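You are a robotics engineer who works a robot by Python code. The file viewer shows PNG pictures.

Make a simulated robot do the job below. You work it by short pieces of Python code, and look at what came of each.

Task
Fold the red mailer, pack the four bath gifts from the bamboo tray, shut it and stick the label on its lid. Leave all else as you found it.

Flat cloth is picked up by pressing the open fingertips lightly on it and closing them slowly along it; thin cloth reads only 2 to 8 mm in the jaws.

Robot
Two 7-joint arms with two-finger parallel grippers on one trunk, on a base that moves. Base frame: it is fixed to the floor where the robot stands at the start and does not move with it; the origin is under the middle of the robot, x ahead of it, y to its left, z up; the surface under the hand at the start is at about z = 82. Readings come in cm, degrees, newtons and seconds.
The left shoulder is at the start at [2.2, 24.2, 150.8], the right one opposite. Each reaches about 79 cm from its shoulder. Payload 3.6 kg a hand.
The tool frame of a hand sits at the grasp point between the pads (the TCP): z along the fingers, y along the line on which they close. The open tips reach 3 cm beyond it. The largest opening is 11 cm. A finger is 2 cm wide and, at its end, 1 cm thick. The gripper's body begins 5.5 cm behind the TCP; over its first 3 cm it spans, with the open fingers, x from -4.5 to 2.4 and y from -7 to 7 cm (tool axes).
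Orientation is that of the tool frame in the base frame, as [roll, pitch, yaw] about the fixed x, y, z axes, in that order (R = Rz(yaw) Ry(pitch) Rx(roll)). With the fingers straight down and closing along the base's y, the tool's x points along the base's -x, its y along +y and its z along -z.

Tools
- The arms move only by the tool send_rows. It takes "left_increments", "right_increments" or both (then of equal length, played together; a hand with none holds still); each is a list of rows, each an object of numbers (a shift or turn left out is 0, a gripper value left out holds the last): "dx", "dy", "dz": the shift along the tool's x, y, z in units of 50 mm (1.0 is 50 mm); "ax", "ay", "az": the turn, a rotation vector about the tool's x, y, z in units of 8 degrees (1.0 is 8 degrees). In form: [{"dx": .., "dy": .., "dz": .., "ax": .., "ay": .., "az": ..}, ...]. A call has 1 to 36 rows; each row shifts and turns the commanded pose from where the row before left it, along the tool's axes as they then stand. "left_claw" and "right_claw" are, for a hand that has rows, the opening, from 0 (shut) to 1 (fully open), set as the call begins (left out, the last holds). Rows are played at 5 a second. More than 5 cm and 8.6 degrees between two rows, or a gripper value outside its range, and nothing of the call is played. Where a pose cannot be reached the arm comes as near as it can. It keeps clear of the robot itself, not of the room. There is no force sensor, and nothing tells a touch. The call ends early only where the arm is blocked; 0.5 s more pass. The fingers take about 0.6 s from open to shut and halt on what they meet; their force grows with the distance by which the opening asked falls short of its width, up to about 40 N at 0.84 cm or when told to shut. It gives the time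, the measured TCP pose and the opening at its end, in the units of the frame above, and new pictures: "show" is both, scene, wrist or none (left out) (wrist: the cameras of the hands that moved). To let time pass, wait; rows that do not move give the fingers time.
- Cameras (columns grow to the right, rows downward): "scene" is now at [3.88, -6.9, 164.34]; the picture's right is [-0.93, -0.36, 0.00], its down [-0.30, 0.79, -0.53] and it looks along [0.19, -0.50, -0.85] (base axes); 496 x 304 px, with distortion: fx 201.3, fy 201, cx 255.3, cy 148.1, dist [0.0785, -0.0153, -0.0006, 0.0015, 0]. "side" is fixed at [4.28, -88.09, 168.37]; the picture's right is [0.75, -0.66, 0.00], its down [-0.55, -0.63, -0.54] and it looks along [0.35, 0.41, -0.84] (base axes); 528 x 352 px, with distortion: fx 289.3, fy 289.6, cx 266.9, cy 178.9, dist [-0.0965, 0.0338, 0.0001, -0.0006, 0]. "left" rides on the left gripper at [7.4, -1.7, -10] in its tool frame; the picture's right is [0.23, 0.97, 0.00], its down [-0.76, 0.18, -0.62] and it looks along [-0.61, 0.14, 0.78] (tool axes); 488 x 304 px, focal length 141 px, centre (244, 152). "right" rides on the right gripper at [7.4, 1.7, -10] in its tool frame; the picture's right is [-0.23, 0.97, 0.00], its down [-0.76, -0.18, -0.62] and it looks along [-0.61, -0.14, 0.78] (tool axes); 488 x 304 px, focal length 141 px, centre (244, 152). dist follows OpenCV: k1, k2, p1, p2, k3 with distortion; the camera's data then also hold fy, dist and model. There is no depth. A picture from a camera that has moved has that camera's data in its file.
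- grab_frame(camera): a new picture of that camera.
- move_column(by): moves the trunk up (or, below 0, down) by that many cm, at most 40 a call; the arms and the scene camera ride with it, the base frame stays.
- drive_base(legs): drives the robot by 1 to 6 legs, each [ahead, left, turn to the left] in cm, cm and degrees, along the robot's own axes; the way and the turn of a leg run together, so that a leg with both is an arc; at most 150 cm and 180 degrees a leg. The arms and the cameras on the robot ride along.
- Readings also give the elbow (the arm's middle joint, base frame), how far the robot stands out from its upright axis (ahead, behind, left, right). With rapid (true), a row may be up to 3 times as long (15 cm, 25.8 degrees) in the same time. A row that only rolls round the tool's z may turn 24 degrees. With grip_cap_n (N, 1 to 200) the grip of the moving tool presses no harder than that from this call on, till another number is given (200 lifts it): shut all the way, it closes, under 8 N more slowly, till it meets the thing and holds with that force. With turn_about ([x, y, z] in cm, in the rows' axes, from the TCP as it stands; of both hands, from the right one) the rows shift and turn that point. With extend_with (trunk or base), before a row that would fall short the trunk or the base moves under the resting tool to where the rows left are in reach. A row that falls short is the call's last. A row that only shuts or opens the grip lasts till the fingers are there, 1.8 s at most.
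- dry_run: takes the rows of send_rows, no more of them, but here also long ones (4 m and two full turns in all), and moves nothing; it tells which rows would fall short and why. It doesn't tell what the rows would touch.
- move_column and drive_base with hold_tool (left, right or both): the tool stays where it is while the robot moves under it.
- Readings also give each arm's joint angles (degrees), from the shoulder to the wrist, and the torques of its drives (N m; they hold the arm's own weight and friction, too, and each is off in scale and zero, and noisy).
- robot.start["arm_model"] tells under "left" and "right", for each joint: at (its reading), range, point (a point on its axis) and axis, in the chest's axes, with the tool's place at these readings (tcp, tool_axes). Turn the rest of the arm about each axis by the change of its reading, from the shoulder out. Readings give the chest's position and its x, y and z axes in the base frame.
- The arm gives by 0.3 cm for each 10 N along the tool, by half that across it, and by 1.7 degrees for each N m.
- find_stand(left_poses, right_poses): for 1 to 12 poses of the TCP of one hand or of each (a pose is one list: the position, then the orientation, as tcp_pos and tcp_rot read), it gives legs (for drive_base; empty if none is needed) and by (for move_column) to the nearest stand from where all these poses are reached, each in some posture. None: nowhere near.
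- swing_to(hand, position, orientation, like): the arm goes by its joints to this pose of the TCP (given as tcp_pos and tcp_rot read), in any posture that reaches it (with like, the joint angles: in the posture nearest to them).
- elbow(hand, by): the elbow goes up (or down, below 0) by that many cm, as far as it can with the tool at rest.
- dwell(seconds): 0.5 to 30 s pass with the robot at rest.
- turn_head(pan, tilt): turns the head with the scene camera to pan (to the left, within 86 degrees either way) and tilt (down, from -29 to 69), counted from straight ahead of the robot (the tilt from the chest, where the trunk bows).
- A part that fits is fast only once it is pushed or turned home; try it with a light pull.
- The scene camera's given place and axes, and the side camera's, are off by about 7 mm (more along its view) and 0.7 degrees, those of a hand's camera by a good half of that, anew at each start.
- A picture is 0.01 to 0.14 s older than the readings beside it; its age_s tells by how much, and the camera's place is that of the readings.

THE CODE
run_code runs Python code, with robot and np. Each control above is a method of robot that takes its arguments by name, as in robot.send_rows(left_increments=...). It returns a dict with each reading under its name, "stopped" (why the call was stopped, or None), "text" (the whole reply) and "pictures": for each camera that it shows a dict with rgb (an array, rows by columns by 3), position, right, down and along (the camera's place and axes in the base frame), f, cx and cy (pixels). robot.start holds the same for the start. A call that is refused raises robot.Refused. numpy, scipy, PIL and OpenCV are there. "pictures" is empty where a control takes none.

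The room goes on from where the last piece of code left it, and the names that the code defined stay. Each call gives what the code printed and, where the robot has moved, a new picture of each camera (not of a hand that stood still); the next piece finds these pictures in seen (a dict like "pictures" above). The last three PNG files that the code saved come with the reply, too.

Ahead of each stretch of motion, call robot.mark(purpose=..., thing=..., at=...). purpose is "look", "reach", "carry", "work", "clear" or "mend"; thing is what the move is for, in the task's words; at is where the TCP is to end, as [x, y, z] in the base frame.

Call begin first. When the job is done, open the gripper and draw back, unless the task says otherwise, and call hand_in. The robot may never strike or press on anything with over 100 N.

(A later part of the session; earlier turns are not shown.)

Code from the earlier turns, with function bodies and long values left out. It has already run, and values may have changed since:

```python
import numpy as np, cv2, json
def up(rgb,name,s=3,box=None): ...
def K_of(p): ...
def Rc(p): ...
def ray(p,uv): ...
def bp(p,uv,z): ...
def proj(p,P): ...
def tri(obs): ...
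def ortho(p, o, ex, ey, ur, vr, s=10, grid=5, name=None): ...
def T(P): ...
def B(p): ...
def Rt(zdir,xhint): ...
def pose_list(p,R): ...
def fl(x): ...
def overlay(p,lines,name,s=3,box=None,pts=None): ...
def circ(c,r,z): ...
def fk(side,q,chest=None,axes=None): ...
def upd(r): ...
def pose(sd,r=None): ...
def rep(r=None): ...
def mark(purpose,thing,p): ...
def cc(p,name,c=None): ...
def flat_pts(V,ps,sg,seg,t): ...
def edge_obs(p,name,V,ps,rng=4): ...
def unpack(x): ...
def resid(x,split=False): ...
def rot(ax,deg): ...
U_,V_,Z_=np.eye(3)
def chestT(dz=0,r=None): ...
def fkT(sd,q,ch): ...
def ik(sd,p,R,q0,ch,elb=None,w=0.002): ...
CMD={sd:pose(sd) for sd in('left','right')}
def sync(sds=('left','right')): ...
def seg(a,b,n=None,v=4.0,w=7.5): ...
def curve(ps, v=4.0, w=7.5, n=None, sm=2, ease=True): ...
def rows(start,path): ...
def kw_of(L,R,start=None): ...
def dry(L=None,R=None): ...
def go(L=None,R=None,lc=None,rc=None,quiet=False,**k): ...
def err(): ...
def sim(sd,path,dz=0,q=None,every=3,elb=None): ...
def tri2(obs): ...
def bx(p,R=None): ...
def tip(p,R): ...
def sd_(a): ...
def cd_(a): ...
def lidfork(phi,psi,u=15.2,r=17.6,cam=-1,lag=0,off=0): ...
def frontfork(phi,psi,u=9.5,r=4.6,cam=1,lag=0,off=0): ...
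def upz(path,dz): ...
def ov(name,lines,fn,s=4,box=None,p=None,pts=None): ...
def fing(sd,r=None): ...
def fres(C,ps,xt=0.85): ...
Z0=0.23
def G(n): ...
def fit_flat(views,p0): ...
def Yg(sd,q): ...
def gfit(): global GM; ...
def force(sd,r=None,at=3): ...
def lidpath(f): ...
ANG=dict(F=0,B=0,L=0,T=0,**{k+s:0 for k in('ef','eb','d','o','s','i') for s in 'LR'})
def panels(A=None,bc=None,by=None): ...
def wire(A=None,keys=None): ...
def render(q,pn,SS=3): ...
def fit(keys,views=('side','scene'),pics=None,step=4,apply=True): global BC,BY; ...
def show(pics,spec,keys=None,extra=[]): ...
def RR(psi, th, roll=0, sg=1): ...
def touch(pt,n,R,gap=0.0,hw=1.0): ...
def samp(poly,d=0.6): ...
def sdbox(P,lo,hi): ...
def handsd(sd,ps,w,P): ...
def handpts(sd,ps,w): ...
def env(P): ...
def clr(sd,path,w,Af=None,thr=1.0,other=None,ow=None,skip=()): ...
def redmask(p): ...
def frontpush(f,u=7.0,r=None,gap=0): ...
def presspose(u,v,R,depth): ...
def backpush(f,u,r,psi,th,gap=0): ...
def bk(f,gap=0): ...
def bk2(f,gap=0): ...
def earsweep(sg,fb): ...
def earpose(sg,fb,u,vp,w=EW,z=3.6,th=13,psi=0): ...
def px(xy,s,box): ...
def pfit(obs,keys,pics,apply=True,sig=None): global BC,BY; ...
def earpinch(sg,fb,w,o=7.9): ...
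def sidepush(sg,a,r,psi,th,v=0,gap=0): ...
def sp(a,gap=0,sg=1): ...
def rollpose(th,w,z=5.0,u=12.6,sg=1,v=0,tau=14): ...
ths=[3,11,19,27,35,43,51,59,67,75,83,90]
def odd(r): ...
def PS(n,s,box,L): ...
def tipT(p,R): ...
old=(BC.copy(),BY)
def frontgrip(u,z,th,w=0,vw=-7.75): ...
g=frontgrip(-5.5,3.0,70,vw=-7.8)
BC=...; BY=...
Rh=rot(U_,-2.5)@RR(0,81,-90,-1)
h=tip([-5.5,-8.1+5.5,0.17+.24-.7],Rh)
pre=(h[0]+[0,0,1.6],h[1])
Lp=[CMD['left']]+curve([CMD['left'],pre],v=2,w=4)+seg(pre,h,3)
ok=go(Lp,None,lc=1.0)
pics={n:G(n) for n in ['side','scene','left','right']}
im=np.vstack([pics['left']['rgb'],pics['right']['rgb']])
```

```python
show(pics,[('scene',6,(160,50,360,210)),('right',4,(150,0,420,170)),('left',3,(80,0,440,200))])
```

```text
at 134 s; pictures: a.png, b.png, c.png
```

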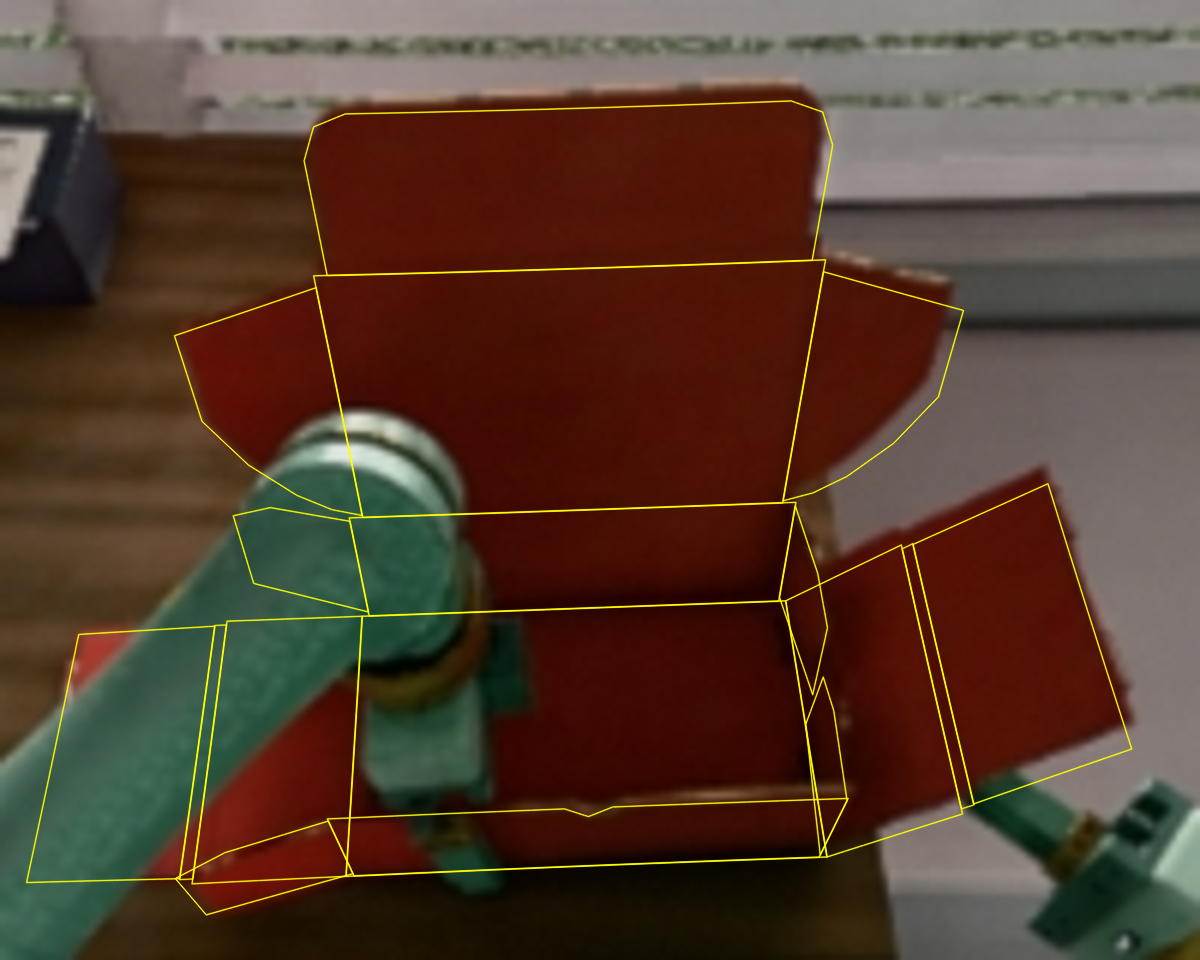

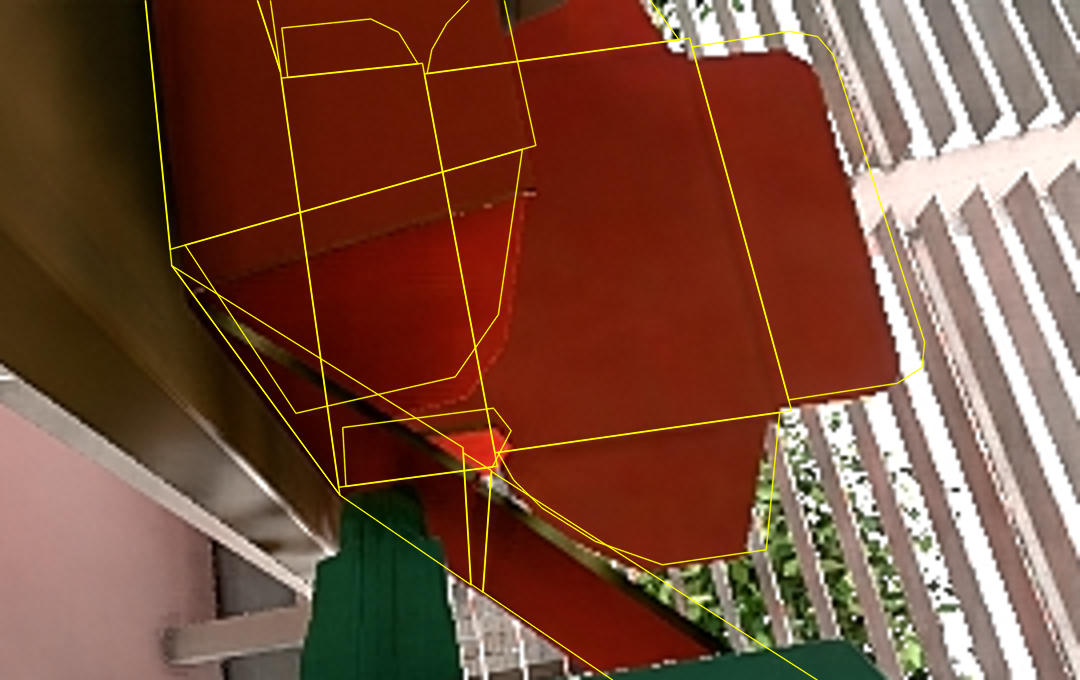

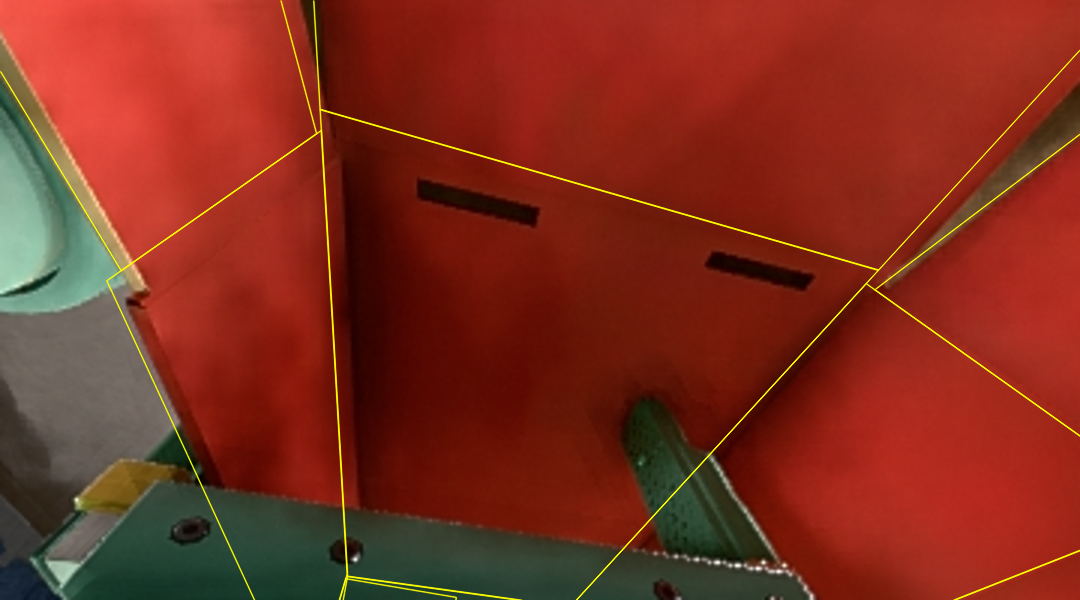

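```python
obs=PS('scene',6,(160,50,360,210),[('iR',2,(1045,466)),('iR',1,(1134,720)),('F',5,(850,787)),('dR',5,(952,280)),('dL',5,(185,340))])+\
PS('right',4,(150,0,420,170),[('F',6,(200,292)),('F',5,(533,192)),('dR',5,(748,548))])+\
PS('left',3,(80,0,440,200),[('pt',(-11.5,-4.02),(478,202)),('pt',(-11.5,4.02),(760,271)),('F',1,(132,300)),('F',0,(340,155))])
pfit(obs,['u','v','yaw','F','B','oR','iR','tv','dz'],pics,apply=False)
pfit(obs,['u','v','yaw','F','B','oR'],pics,apply=True)
show(pics,[('scene',6,(160,50,360,210)),('right',4,(150,0,420,170)),('side',5,(160,190,330,352))])
```

```text
pfit {'u': 7.68, 'v': -10.23, 'yaw': 3.9, 'F': 87.46, 'B': 78.12, 'oR': 45.81, 'iR': -6.26, 'tv': -0.54, 'dz': -0.07} res [-0.1 -0.3  0.2  0.3  0.4 -0.7 -0.5  0.8 -2.4 -1.5 -0.8  1.4  0.9 -0.5  0.3  0.5  0.9  0.  -1.  -1.   0.   0.4  0.1 -0.7]
pfit {'u': 7.62, 'v': -10.24, 'yaw': 3.76, 'F': 88.02, 'B': 78.23, 'oR': 43.5} res [-0.2 -0.1 -0.1  0.5  0.4 -0.8  0.1  1.3 -2.1 -2.2 -1.5  0.4  0.3 -0.   0.2  1.3  1.1 -0.2  0.4 -0.6 -0.3  3.2 -0.4 -1.3]
at 134 s; pictures: a.png, b.png, c.png
```

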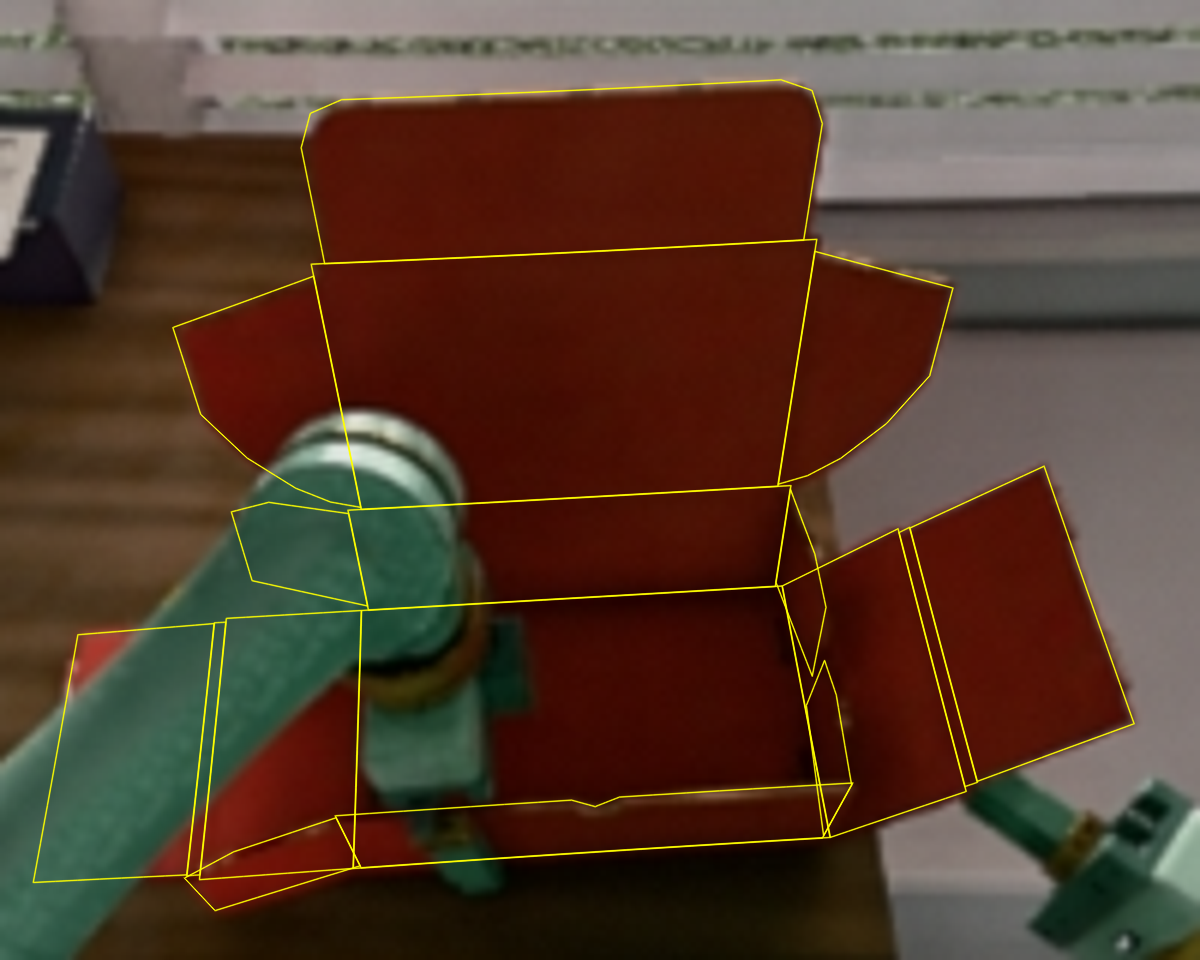

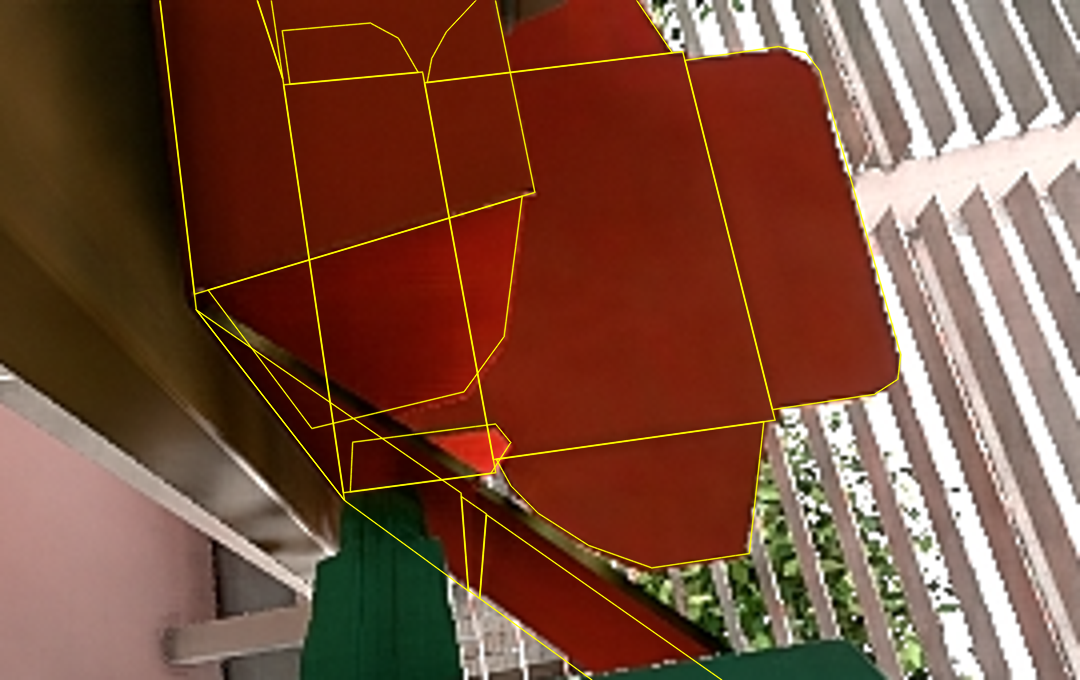

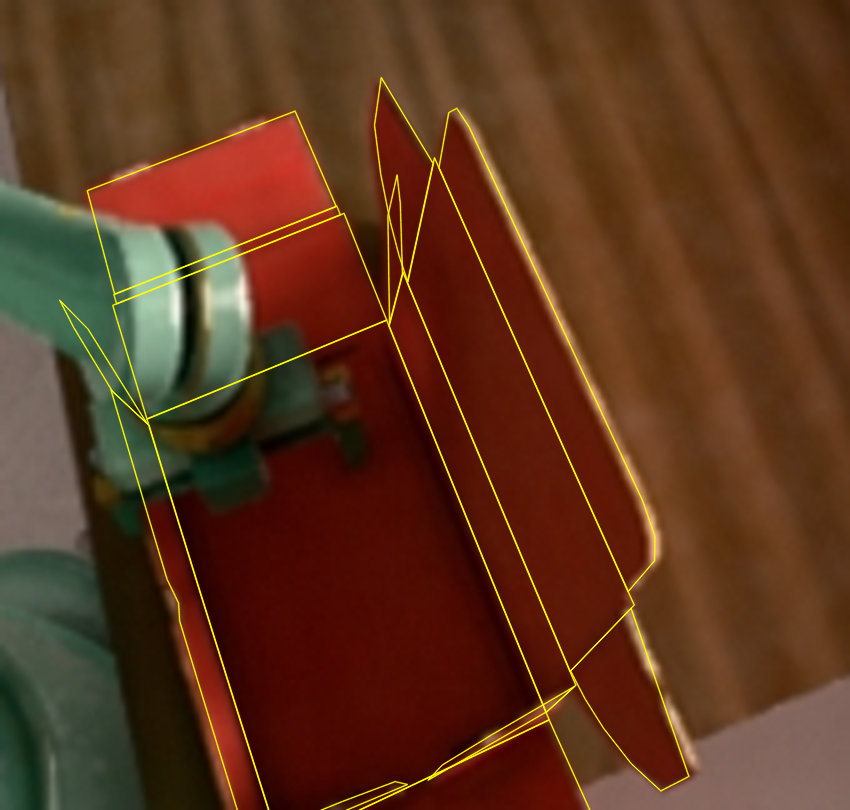

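```python
al=[52,60,68,75,81,85,87]
P1=[sp(a,.1 if a>80 else 0) for a in al]
print(np.round(sp(45)[0],2),CMD['right'][0])
clr('right',P1,0,lambda i:dict(oR=al[i]),thr=.5)
q=sim('right',P1,every=1)
P2=[rollpose(-3,w,z=5.1,u=12.65) for w in(1,3,5,6)]
P3=[rollpose(t,6,z=5.1) for t in ths]
q=sim('right',P2+P3,q=q,every=2)
dry(None,P1)
clr('right',P3,6,lambda i:dict(oR=88,sR=min(90,ths[i]*1.2),iR=max(0,ths[i]*1.7-80)),thr=.5)
```

```text
[ 27.49 -14.24   3.41] [ 27.28 -15.46   3.41]
0 [ 27.1 -13.5   4. ] fing/oR 0.2
1 [ 26.4 -12.6   4.5] fing/oR 0.1
2 [ 25.6 -11.7   5. ] fing/oR 0.1
3 [ 24.8 -10.9   5.2] fing/oR 0.2
4 [ 24.2 -10.2   5.3] fing/oR 0.1
5 [23.7 -9.7  5.3] fing/oR 0.1
6 [23.4 -9.5  5.3] fing/ebR 0.4, fing/oR 0.2
0 [ 27.1 -13.5   4. ] q [-12.   9.  13.  84. 134. -82.   3.] e 0.00 elb [ 38. -50.  16.] wr [ 43. -24.   4.]
1 [ 26.4 -12.6   4.5] q [ -7.  13.   9.  81. 137. -87.   7.] e 0.00 elb [ 39. -47.  16.] wr [ 44. -21.   5.]
2 [ 25.6 -11.7   5. ] q [ -2.  17.   5.  77. 139. -93.  10.] e 0.00 elb [ 41. -44.  16.] wr [ 44. -17.   5.]
3 [ 24.8 -10.9   5.2] q [  4.  18.   1.  72. 142. -99.  12.] e 0.00 elb [ 41. -41.  17.] wr [ 43. -15.   5.]
4 [ 24.2 -10.2   5.3] q [   9.   19.   -3.   67.  145. -104.   14.] e 0.00 elb [ 41. -38.  17.] wr [ 43. -12.   5.]
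5 [23.7 -9.7  5.3] q [  12.   20.   -5.   63.  146. -108.   15.] e 0.00 elb [ 41. -37.  17.] wr [ 43. -10.   5.]
6 [23.4 -9.5  5.3] q [  14.   20.   -7.   60.  147. -110.   16.] e 0.00 elb [ 41. -36.  18.] wr [ 42. -10.   5.]
0 [23.3 -9.2  5.7] q [  19.   19.   -9.   53.  153. -118.   17.] e 0.00 elb [ 41. -33.  18.] wr [42. -8.  5.]
2 [23.4 -9.2  7.7] q [  17.   21.   -9.   60.  153. -115.   20.] e 0.00 elb [ 41. -35.  18.] wr [42. -8.  7.]
4 [23.  -9.3  8.5] q [  14.   22.   -8.   69.  146. -109.   23.] e 0.00 elb [ 42. -36.  18.] wr [42. -8.  9.]
6 [22.1 -9.5  9.1] q [  11.   25.   -9.   86.  127. -100.   30.] e 0.00 elb [ 44. -37.  18.] wr [40. -9. 15.]
8 [21.  -9.8  9.5] q [ 10.  26. -12.  99. 109. -96.  41.] e 0.00 elb [ 44. -38.  18.] wr [ 37. -10.  20.]
10 [ 19.8 -10.    9.5] q [ 12.  27. -18. 109.  91. -99.  55.] e 0.00 elb [ 44. -37.  19.] wr [ 32. -11.  24.]
12 [ 18.7 -10.2   9.2] q [  16.   25.  -27.  114.   77. -109.   70.] e 0.00 elb [ 43. -35.  18.] wr [ 26. -13.  26.]
14 [ 17.6 -10.3   8.6] q [  19.   20.  -36.  115.   66. -123.   85.] e 0.00 elb [ 40. -34.  18.] wr [ 20. -14.  27.]
15 [ 17.2 -10.3   8.2] q [  20.   17.  -39.  113.   62. -130.   91.] e 0.00 elb [ 38. -33.  18.] wr [ 18. -15.  27.]
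dry: every row is in reach
0 [23.  -9.3  8.5] fing/efR 0.4, fing/ebR 0.2, fing/oR 0.1, fing/iR -0.2
1 [22.6 -9.4  8.8] fing/efR 0.4, fing/ebR 0.2, fing/oR 0.1, fing/iR -0.4
2 [22.1 -9.5  9.1] fing/efR 0.4, fing/ebR 0.3, fing/oR 0.1, fing/iR -0.5
3 [21.5 -9.6  9.4] fing/efR 0.4, fing/ebR 0.3, fing/oR 0.1, fing/iR -0.5
4 [21.  -9.8  9.5] fing/efR 0.4, fing/ebR 0.3, fing/oR 0.1, fing/iR -0.3
5 [20.4 -9.9  9.5] fing/efR 0.4, fing/ebR 0.3, fing/oR 0.1, fing/iR -0.4
6 [ 19.8 -10.    9.5] fing/efR 0.4, fing/ebR 0.3, fing/oR 0.1, fing/iR -0.6
7 [ 19.2 -10.1   9.4] fing/efR 0.4, fing/ebR 0.3, fing/oR 0.1, fing/iR 0.1
8 [ 18.7 -10.2   9.2] fing/efR 0.4, fing/ebR 0.3, fing/oR 0.1
9 [ 18.1 -10.3   8.9] fing/efR 0.4, fing/ebR 0.3, fing/oR 0.1
10 [ 17.6 -10.3   8.6] fing/efR 0.4, fing/ebR 0.4, fing/oR 0.1, fing/sR 0.3
11 [ 17.2 -10.3   8.2] fing/efR 0.4, fing/ebR 0.4, fing/oR 0.0, fing/sR 0.0
at 134 s; pictures: scene, side
```

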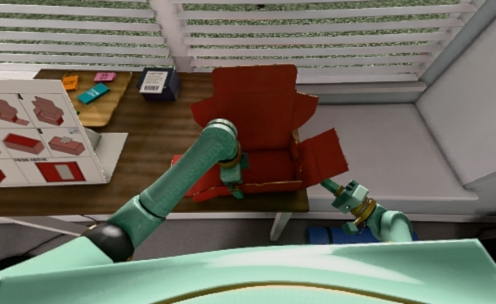

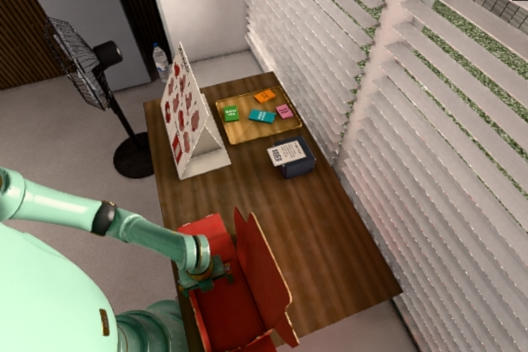

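```python
mark('work','right side wall of the red mailer',P1[-1][0])
l0=CMD['left']; l1=(l0[0]+[0,0,-.15],l0[1])
go([l1]*len(P1),P1)
ANG['oR']=87
print(force('left'),force('right'))
pics={n:G(n) for n in ['side','scene','left','right']}
show(pics,[('scene',6,(160,50,360,210)),('right',3,(100,0,460,220)),('side',5,(160,190,330,352))])
```

```text
left t 136.1 p [  1.85 -13.46   3.51] err [0.2  0.19 0.76] rerr [ 2.    0.28 -0.06] w 10.96 elb [-20. -34.  18.] q [  25.    8.  -46.   96.   69. -121.   -1.] tq [ 2.55  0.29  0.44  0.13  0.71 -0.13  0.19]
right t 136.1 p [23.47 -9.64  5.42] err [ 0.05 -0.15  0.13] rerr [-0.1  -0.1   0.07] w 0.0 elb [ 41. -36.  18.] q [  14.   21.   -8.   61.  148. -109.   15.] tq [9.13 3.88 2.15 5.17 0.84 0.53 0.08]
[-1.01  4.11 16.79] [ 1.3  -0.93 -0.61]
at 136 s; pictures: scene, right, side, a.png, b.png, c.png
```

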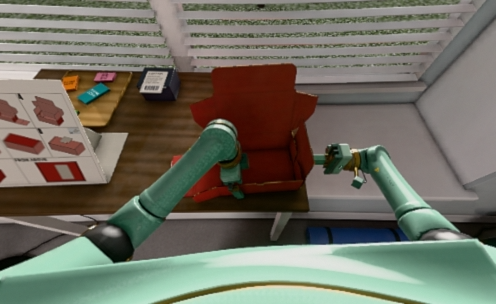

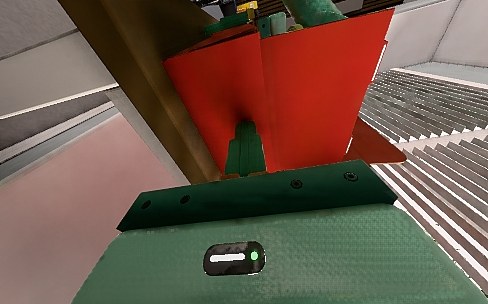

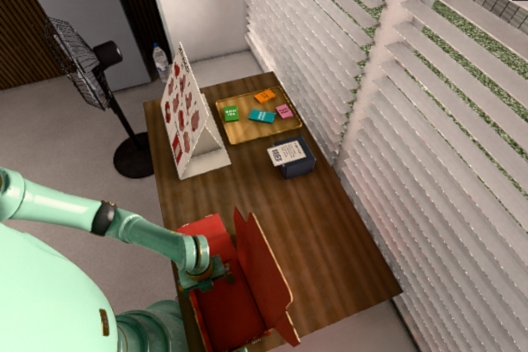

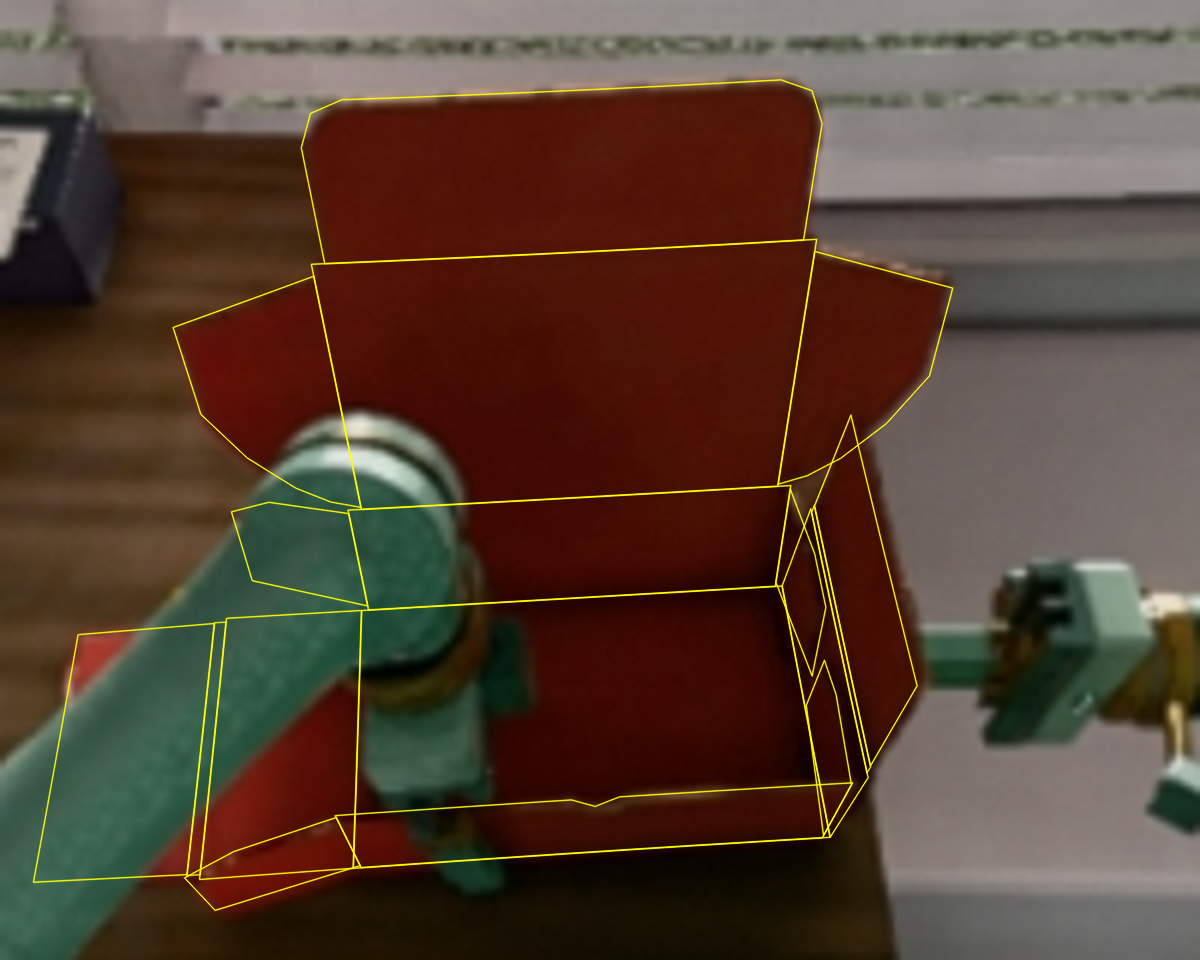

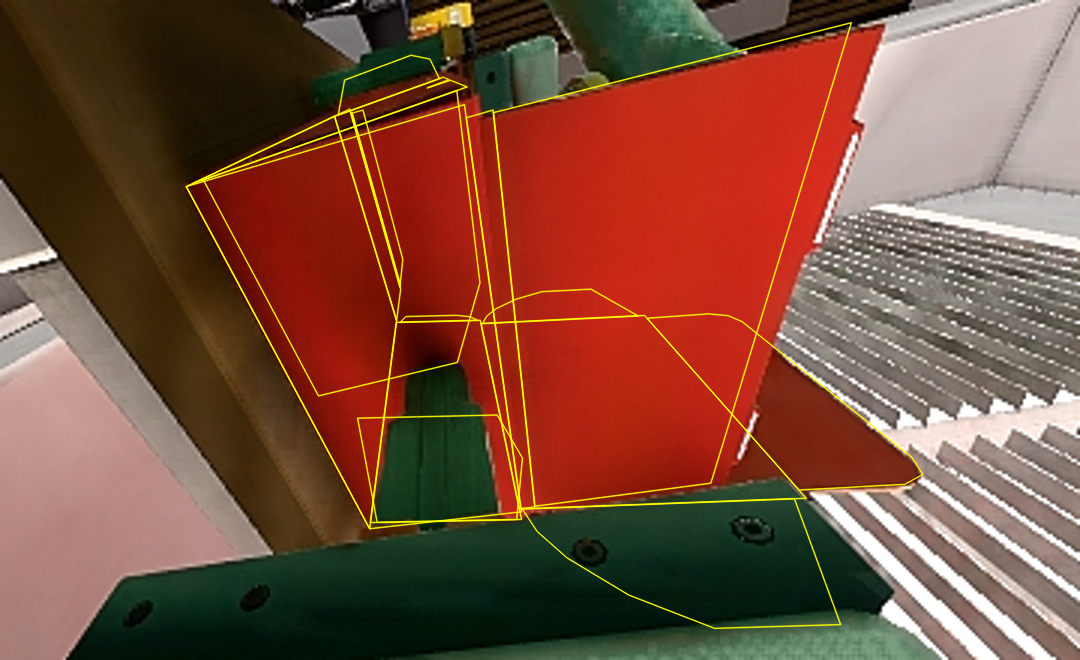

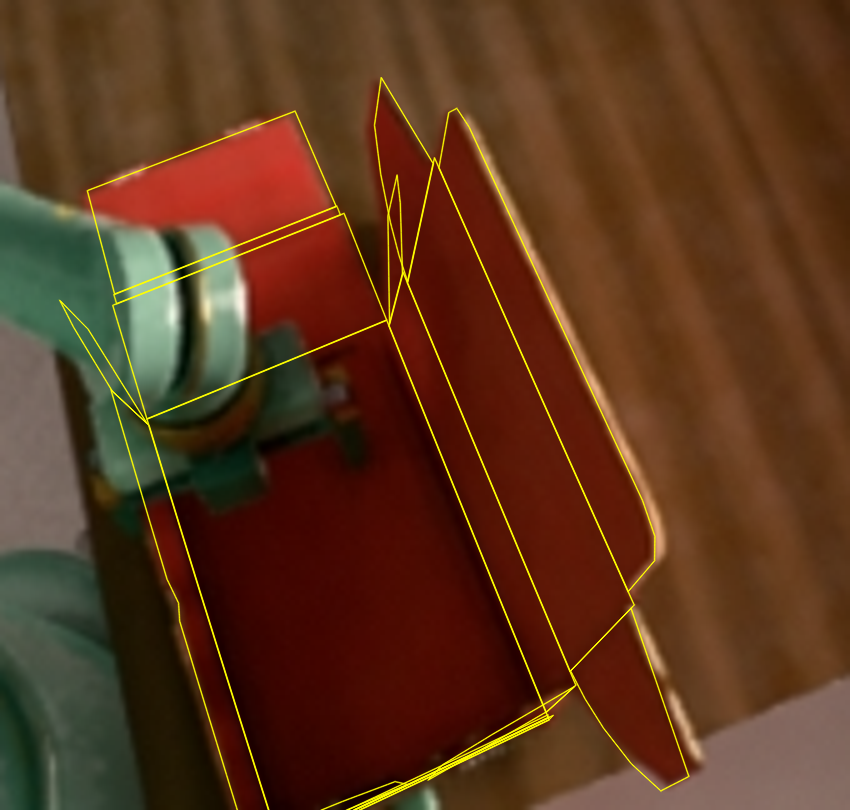

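```python
P2=[rollpose(-3,w,z=5.1,u=12.75) for w in(2,5,6)]
P3=[rollpose(t,6,z=5.1) for t in ths[:8]]
mark('work','inner wall of the right side of the red mailer',P3[-1][0])
go(None,P2+P3,rc=6/11)
ANG.update(oR=91,sR=70,iR=20)
print(force('left'),force('right'))
pics={n:G(n) for n in ['side','scene','left','right']}
up(pics['scene']['rgb'],'a.png',6,(190,70,370,210)); up(pics['right']['rgb'],'b.png',3,(100,0,460,220)); up(pics['side']['rgb'],'c.png',5,(160,220,360,352))
```

```text
left t 138.7 p [  1.84 -13.47   3.52] err [0.19 0.19 0.77] rerr [ 1.9   0.17 -0.07] w 10.94 elb [-20. -34.  18.] q [  25.    8.  -45.   96.   69. -121.   -1.] tq [ 2.45  0.55  0.35  0.42  0.8  -0.14  0.17]
right t 138.7 p [ 19.22 -10.19   9.77] err [ 0.01 -0.05  0.38] rerr [ 0.51  0.13 -0.14] w 6.0 elb [ 45. -36.  20.] q [ 15.  30. -25. 113.  84. -98.  63.] tq [8.08 2.14 2.55 4.48 0.31 0.2  0.01]
[-0.57  5.08 15.67] [2.11 0.64 2.49]
at 139 s; pictures: scene, right, side, a.png, b.png, c.png
```

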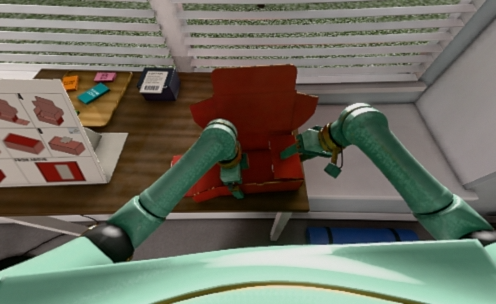

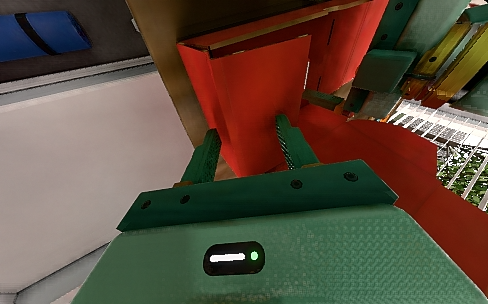

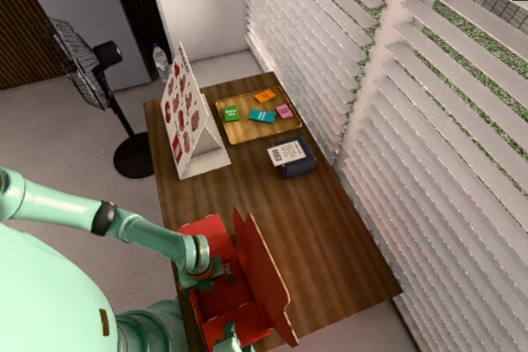

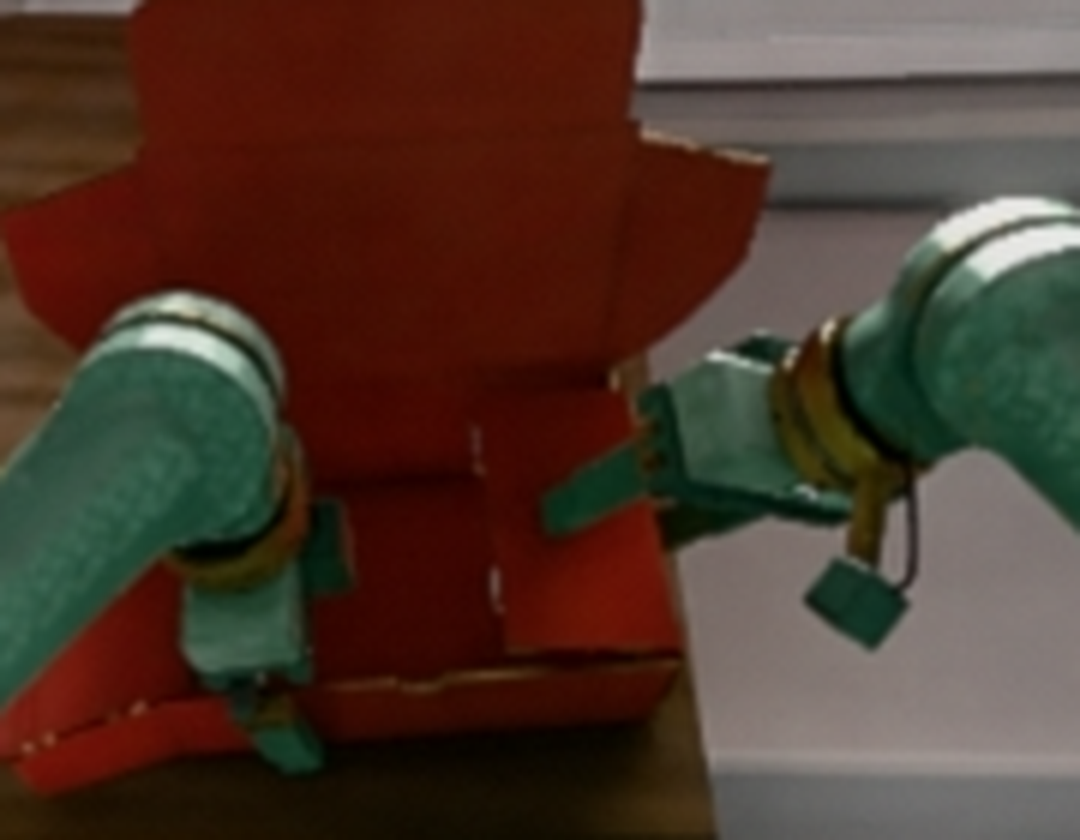

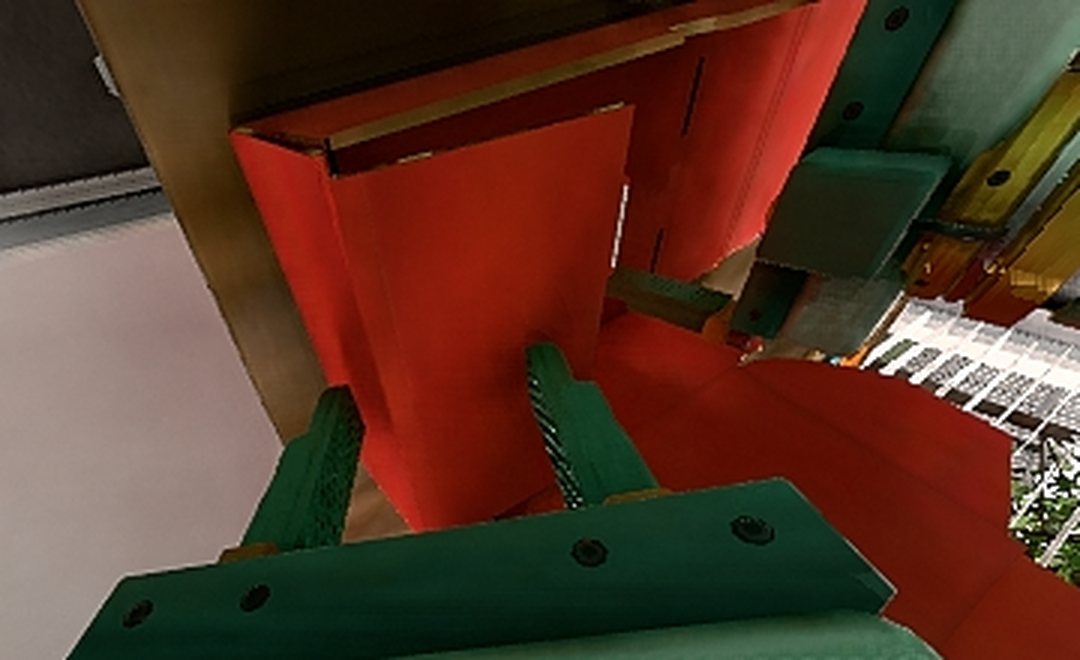

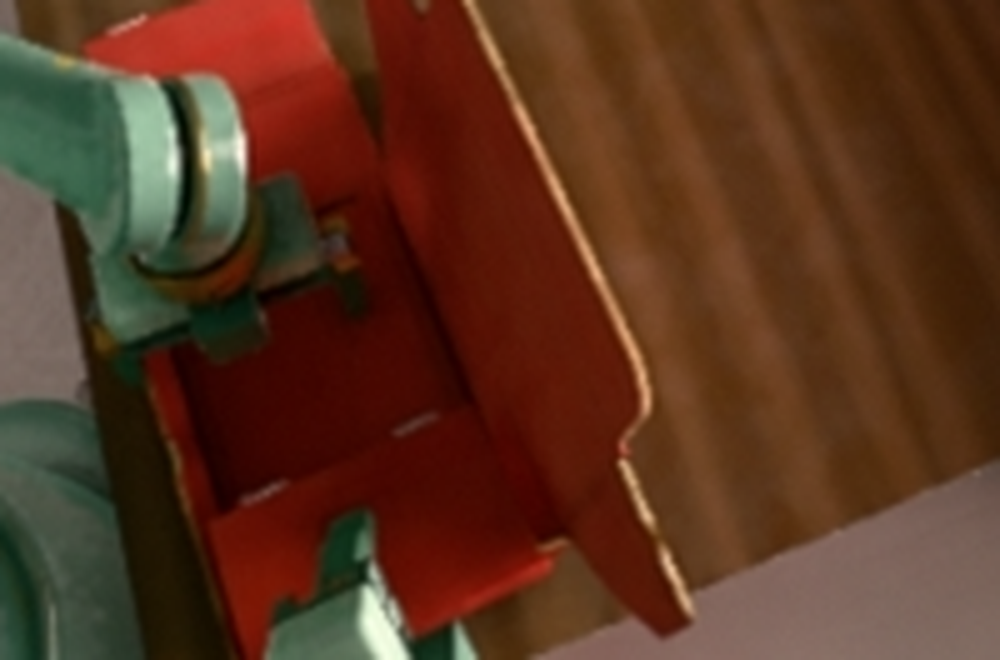

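```python
P3=[rollpose(t,6,z=z) for t,z in((67,5.0),(75,4.7),(83,4.2),(90,3.6),(90,3.1))]
sim('right',P3,every=1)
clr('right',P3,6,thr=.8,skip=('oR','sR','iR','efR','ebR'))
if dry(None,P3):
    mark('work','inner wall of the right side of the red mailer',P3[-1][0])
    go(None,P3)
print(force('left'),force('right'))
pics={n:G(n) for n in ['side','scene','left','right']}
up(pics['scene']['rgb'],'a.png',6,(190,70,370,210)); up(pics['right']['rgb'],'b.png',3,(100,0,460,220)); up(pics['side']['rgb'],'c.png',5,(160,220,360,352))
```

```text
0 [ 18.7 -10.2   9.1] q [  18.   28.  -30.  114.   77. -105.   71.] e 0.00 elb [ 44. -35.  19.] wr [ 26. -13.  26.]
1 [ 18.1 -10.3   8.5] q [  19.   25.  -35.  115.   71. -111.   79.] e 0.00 elb [ 43. -34.  19.] wr [ 23. -14.  27.]
2 [ 17.6 -10.3   7.7] q [  21.   22.  -39.  114.   65. -119.   85.] e 0.00 elb [ 41. -33.  19.] wr [ 20. -14.  26.]
3 [ 17.2 -10.3   6.7] q [  22.   19.  -43.  111.   60. -124.   90.] e 0.00 elb [ 39. -33.  18.] wr [ 18. -15.  25.]
4 [ 17.2 -10.3   6.2] q [  21.   19.  -43.  110.   59. -123.   89.] e 0.00 elb [ 39. -33.  18.] wr [ 18. -15.  25.]
dry: every row is in reach
left t 140.2 p [  1.84 -13.47   3.52] err [0.19 0.19 0.77] rerr [ 1.9   0.17 -0.07] w 10.97 elb [-20. -34.  18.] q [  25.    8.  -45.   96.   69. -121.   -1.] tq [ 2.78  0.57  0.41  0.11  0.71 -0.17  0.21]
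right t 140.2 p [ 16.95 -10.42   6.38] err [-0.3  -0.08  0.14] rerr [0.28 0.31 0.22] w 6.03 elb [ 39. -33.  18.] q [  22.   20.  -44.  111.   60. -122.   90.] tq [ 7.98  0.34  3.02  4.29 -0.09 -0.11 -0.06]
[-0.72  4.24 16.55] [-0.94  0.85  1.98]
at 140 s; pictures: scene, right, side, a.png, b.png, c.png
```

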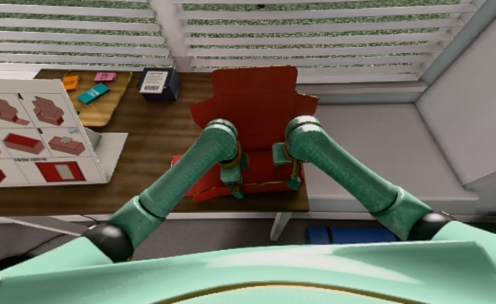

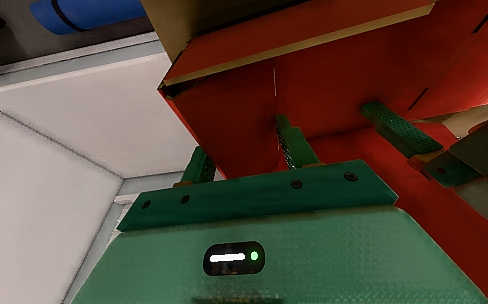

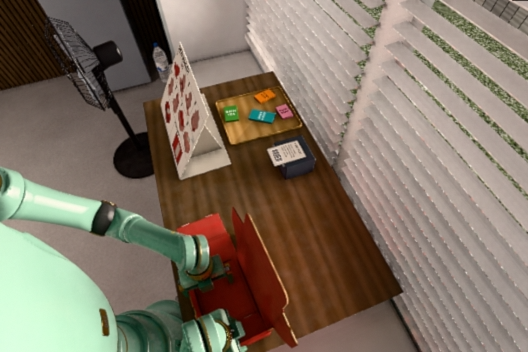

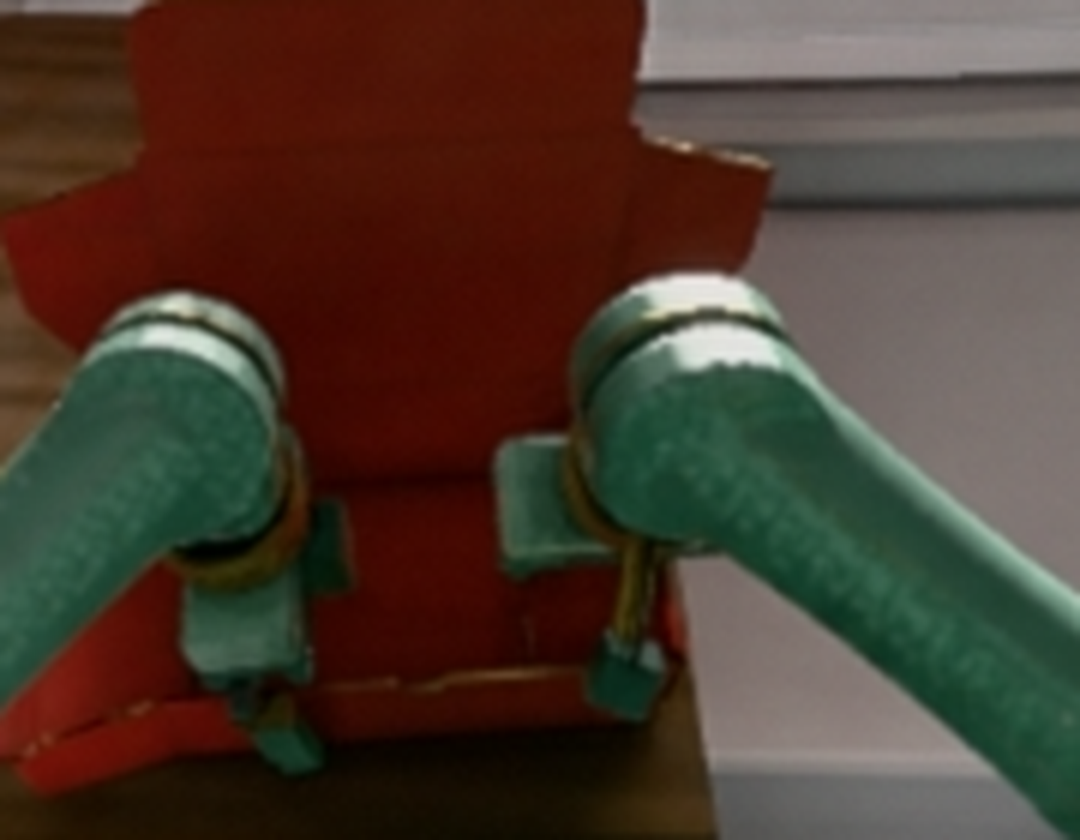

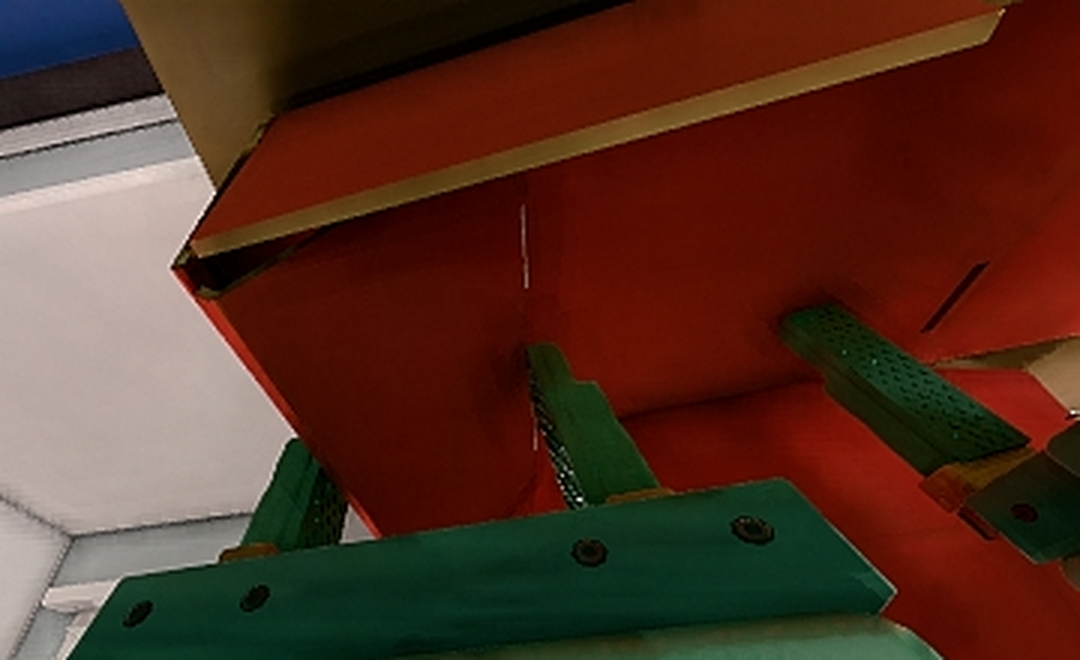

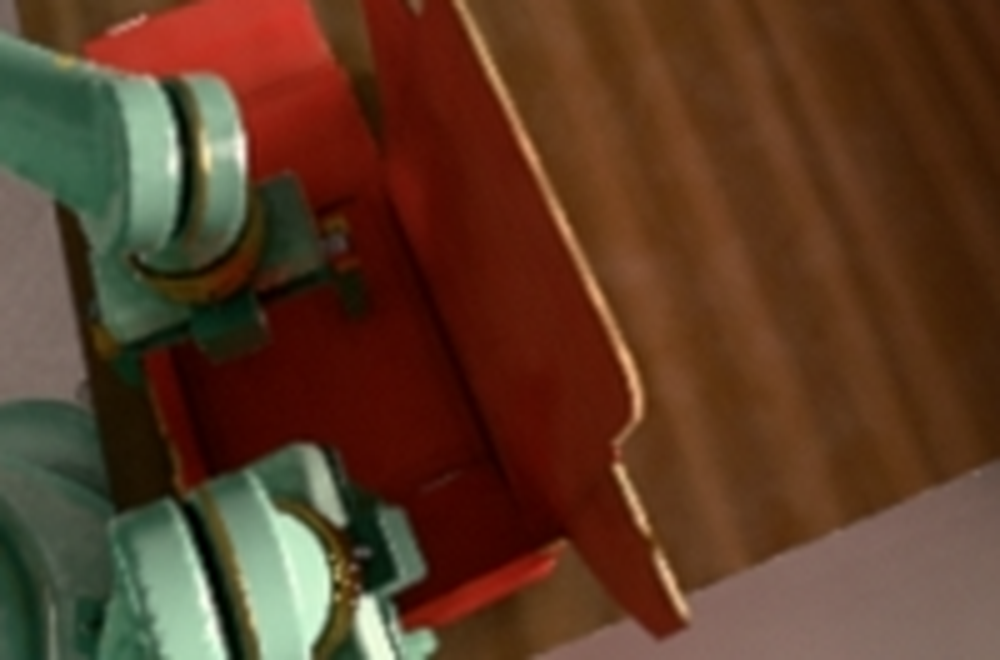

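```python
ANG.update(oR=90,sR=70,iR=68)
obs=PS('right',3,(100,0,460,220),[('oR',1,(175,265)),('iR',0,(210,297)),('iR',1,(516,165)),('F',5,(195,248)),('F',6,(275,120)),('pt',(-11.5,4.02),(956,297))])
pfit(obs,['u','v','F','oR','sR','iR'],pics,apply=False)
pfit(obs,['F','oR','sR','iR'],pics,apply=True)
fit(['B','L','T'],('side','scene'),pics)
show(pics,[('right',3,(100,0,460,220)),('scene',6,(160,50,360,210))])
pn=panels(); Q=rot(Z_,-BY)
for k in('oR','sR','iR'): print(k,np.round((pn[k]-BC)@Q.T,2)[[0,1]])
p,R=pose('right'); print('tips',[np.round(Q@(p+3*R[:,2]+s*3*R[:,1]-BC),2) for s in(1,-1)])
```

```text
pfit {'u': 7.67, 'v': -10.29, 'F': 87.66, 'oR': 88.37, 'sR': 49.24, 'iR': 81.2} res [  0.6   2.1  -0.9  -0.5   0.1 -15.2  -0.1   0.1   3.1  -0.4  -2.2   1.2]
pfit {'F': 87.22, 'oR': 87.57, 'sR': 54.56, 'iR': 76.42} res [  0.3   3.3  -0.4   0.    0.1 -14.3   0.8  -0.4   4.    0.2  -2.    1.4]
fit {'B': (78.63, 0.1), 'L': (5.4, 0.1), 'T': (-0.87, 0.2)}
oR [[12.2  -7.65 -0.13]
 [12.52 -7.65  7.51]]
sR [[12.52 -7.4   7.51]
 [12.01 -7.4   7.91]]
iR [[12.01 -7.35  7.91]
 [ 6.15 -7.14  3.24]]
tips [array([ 6.28, -0.06,  3.26]), array([12.28, -0.04,  3.23])]
at 140 s; pictures: a.png, b.png
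```

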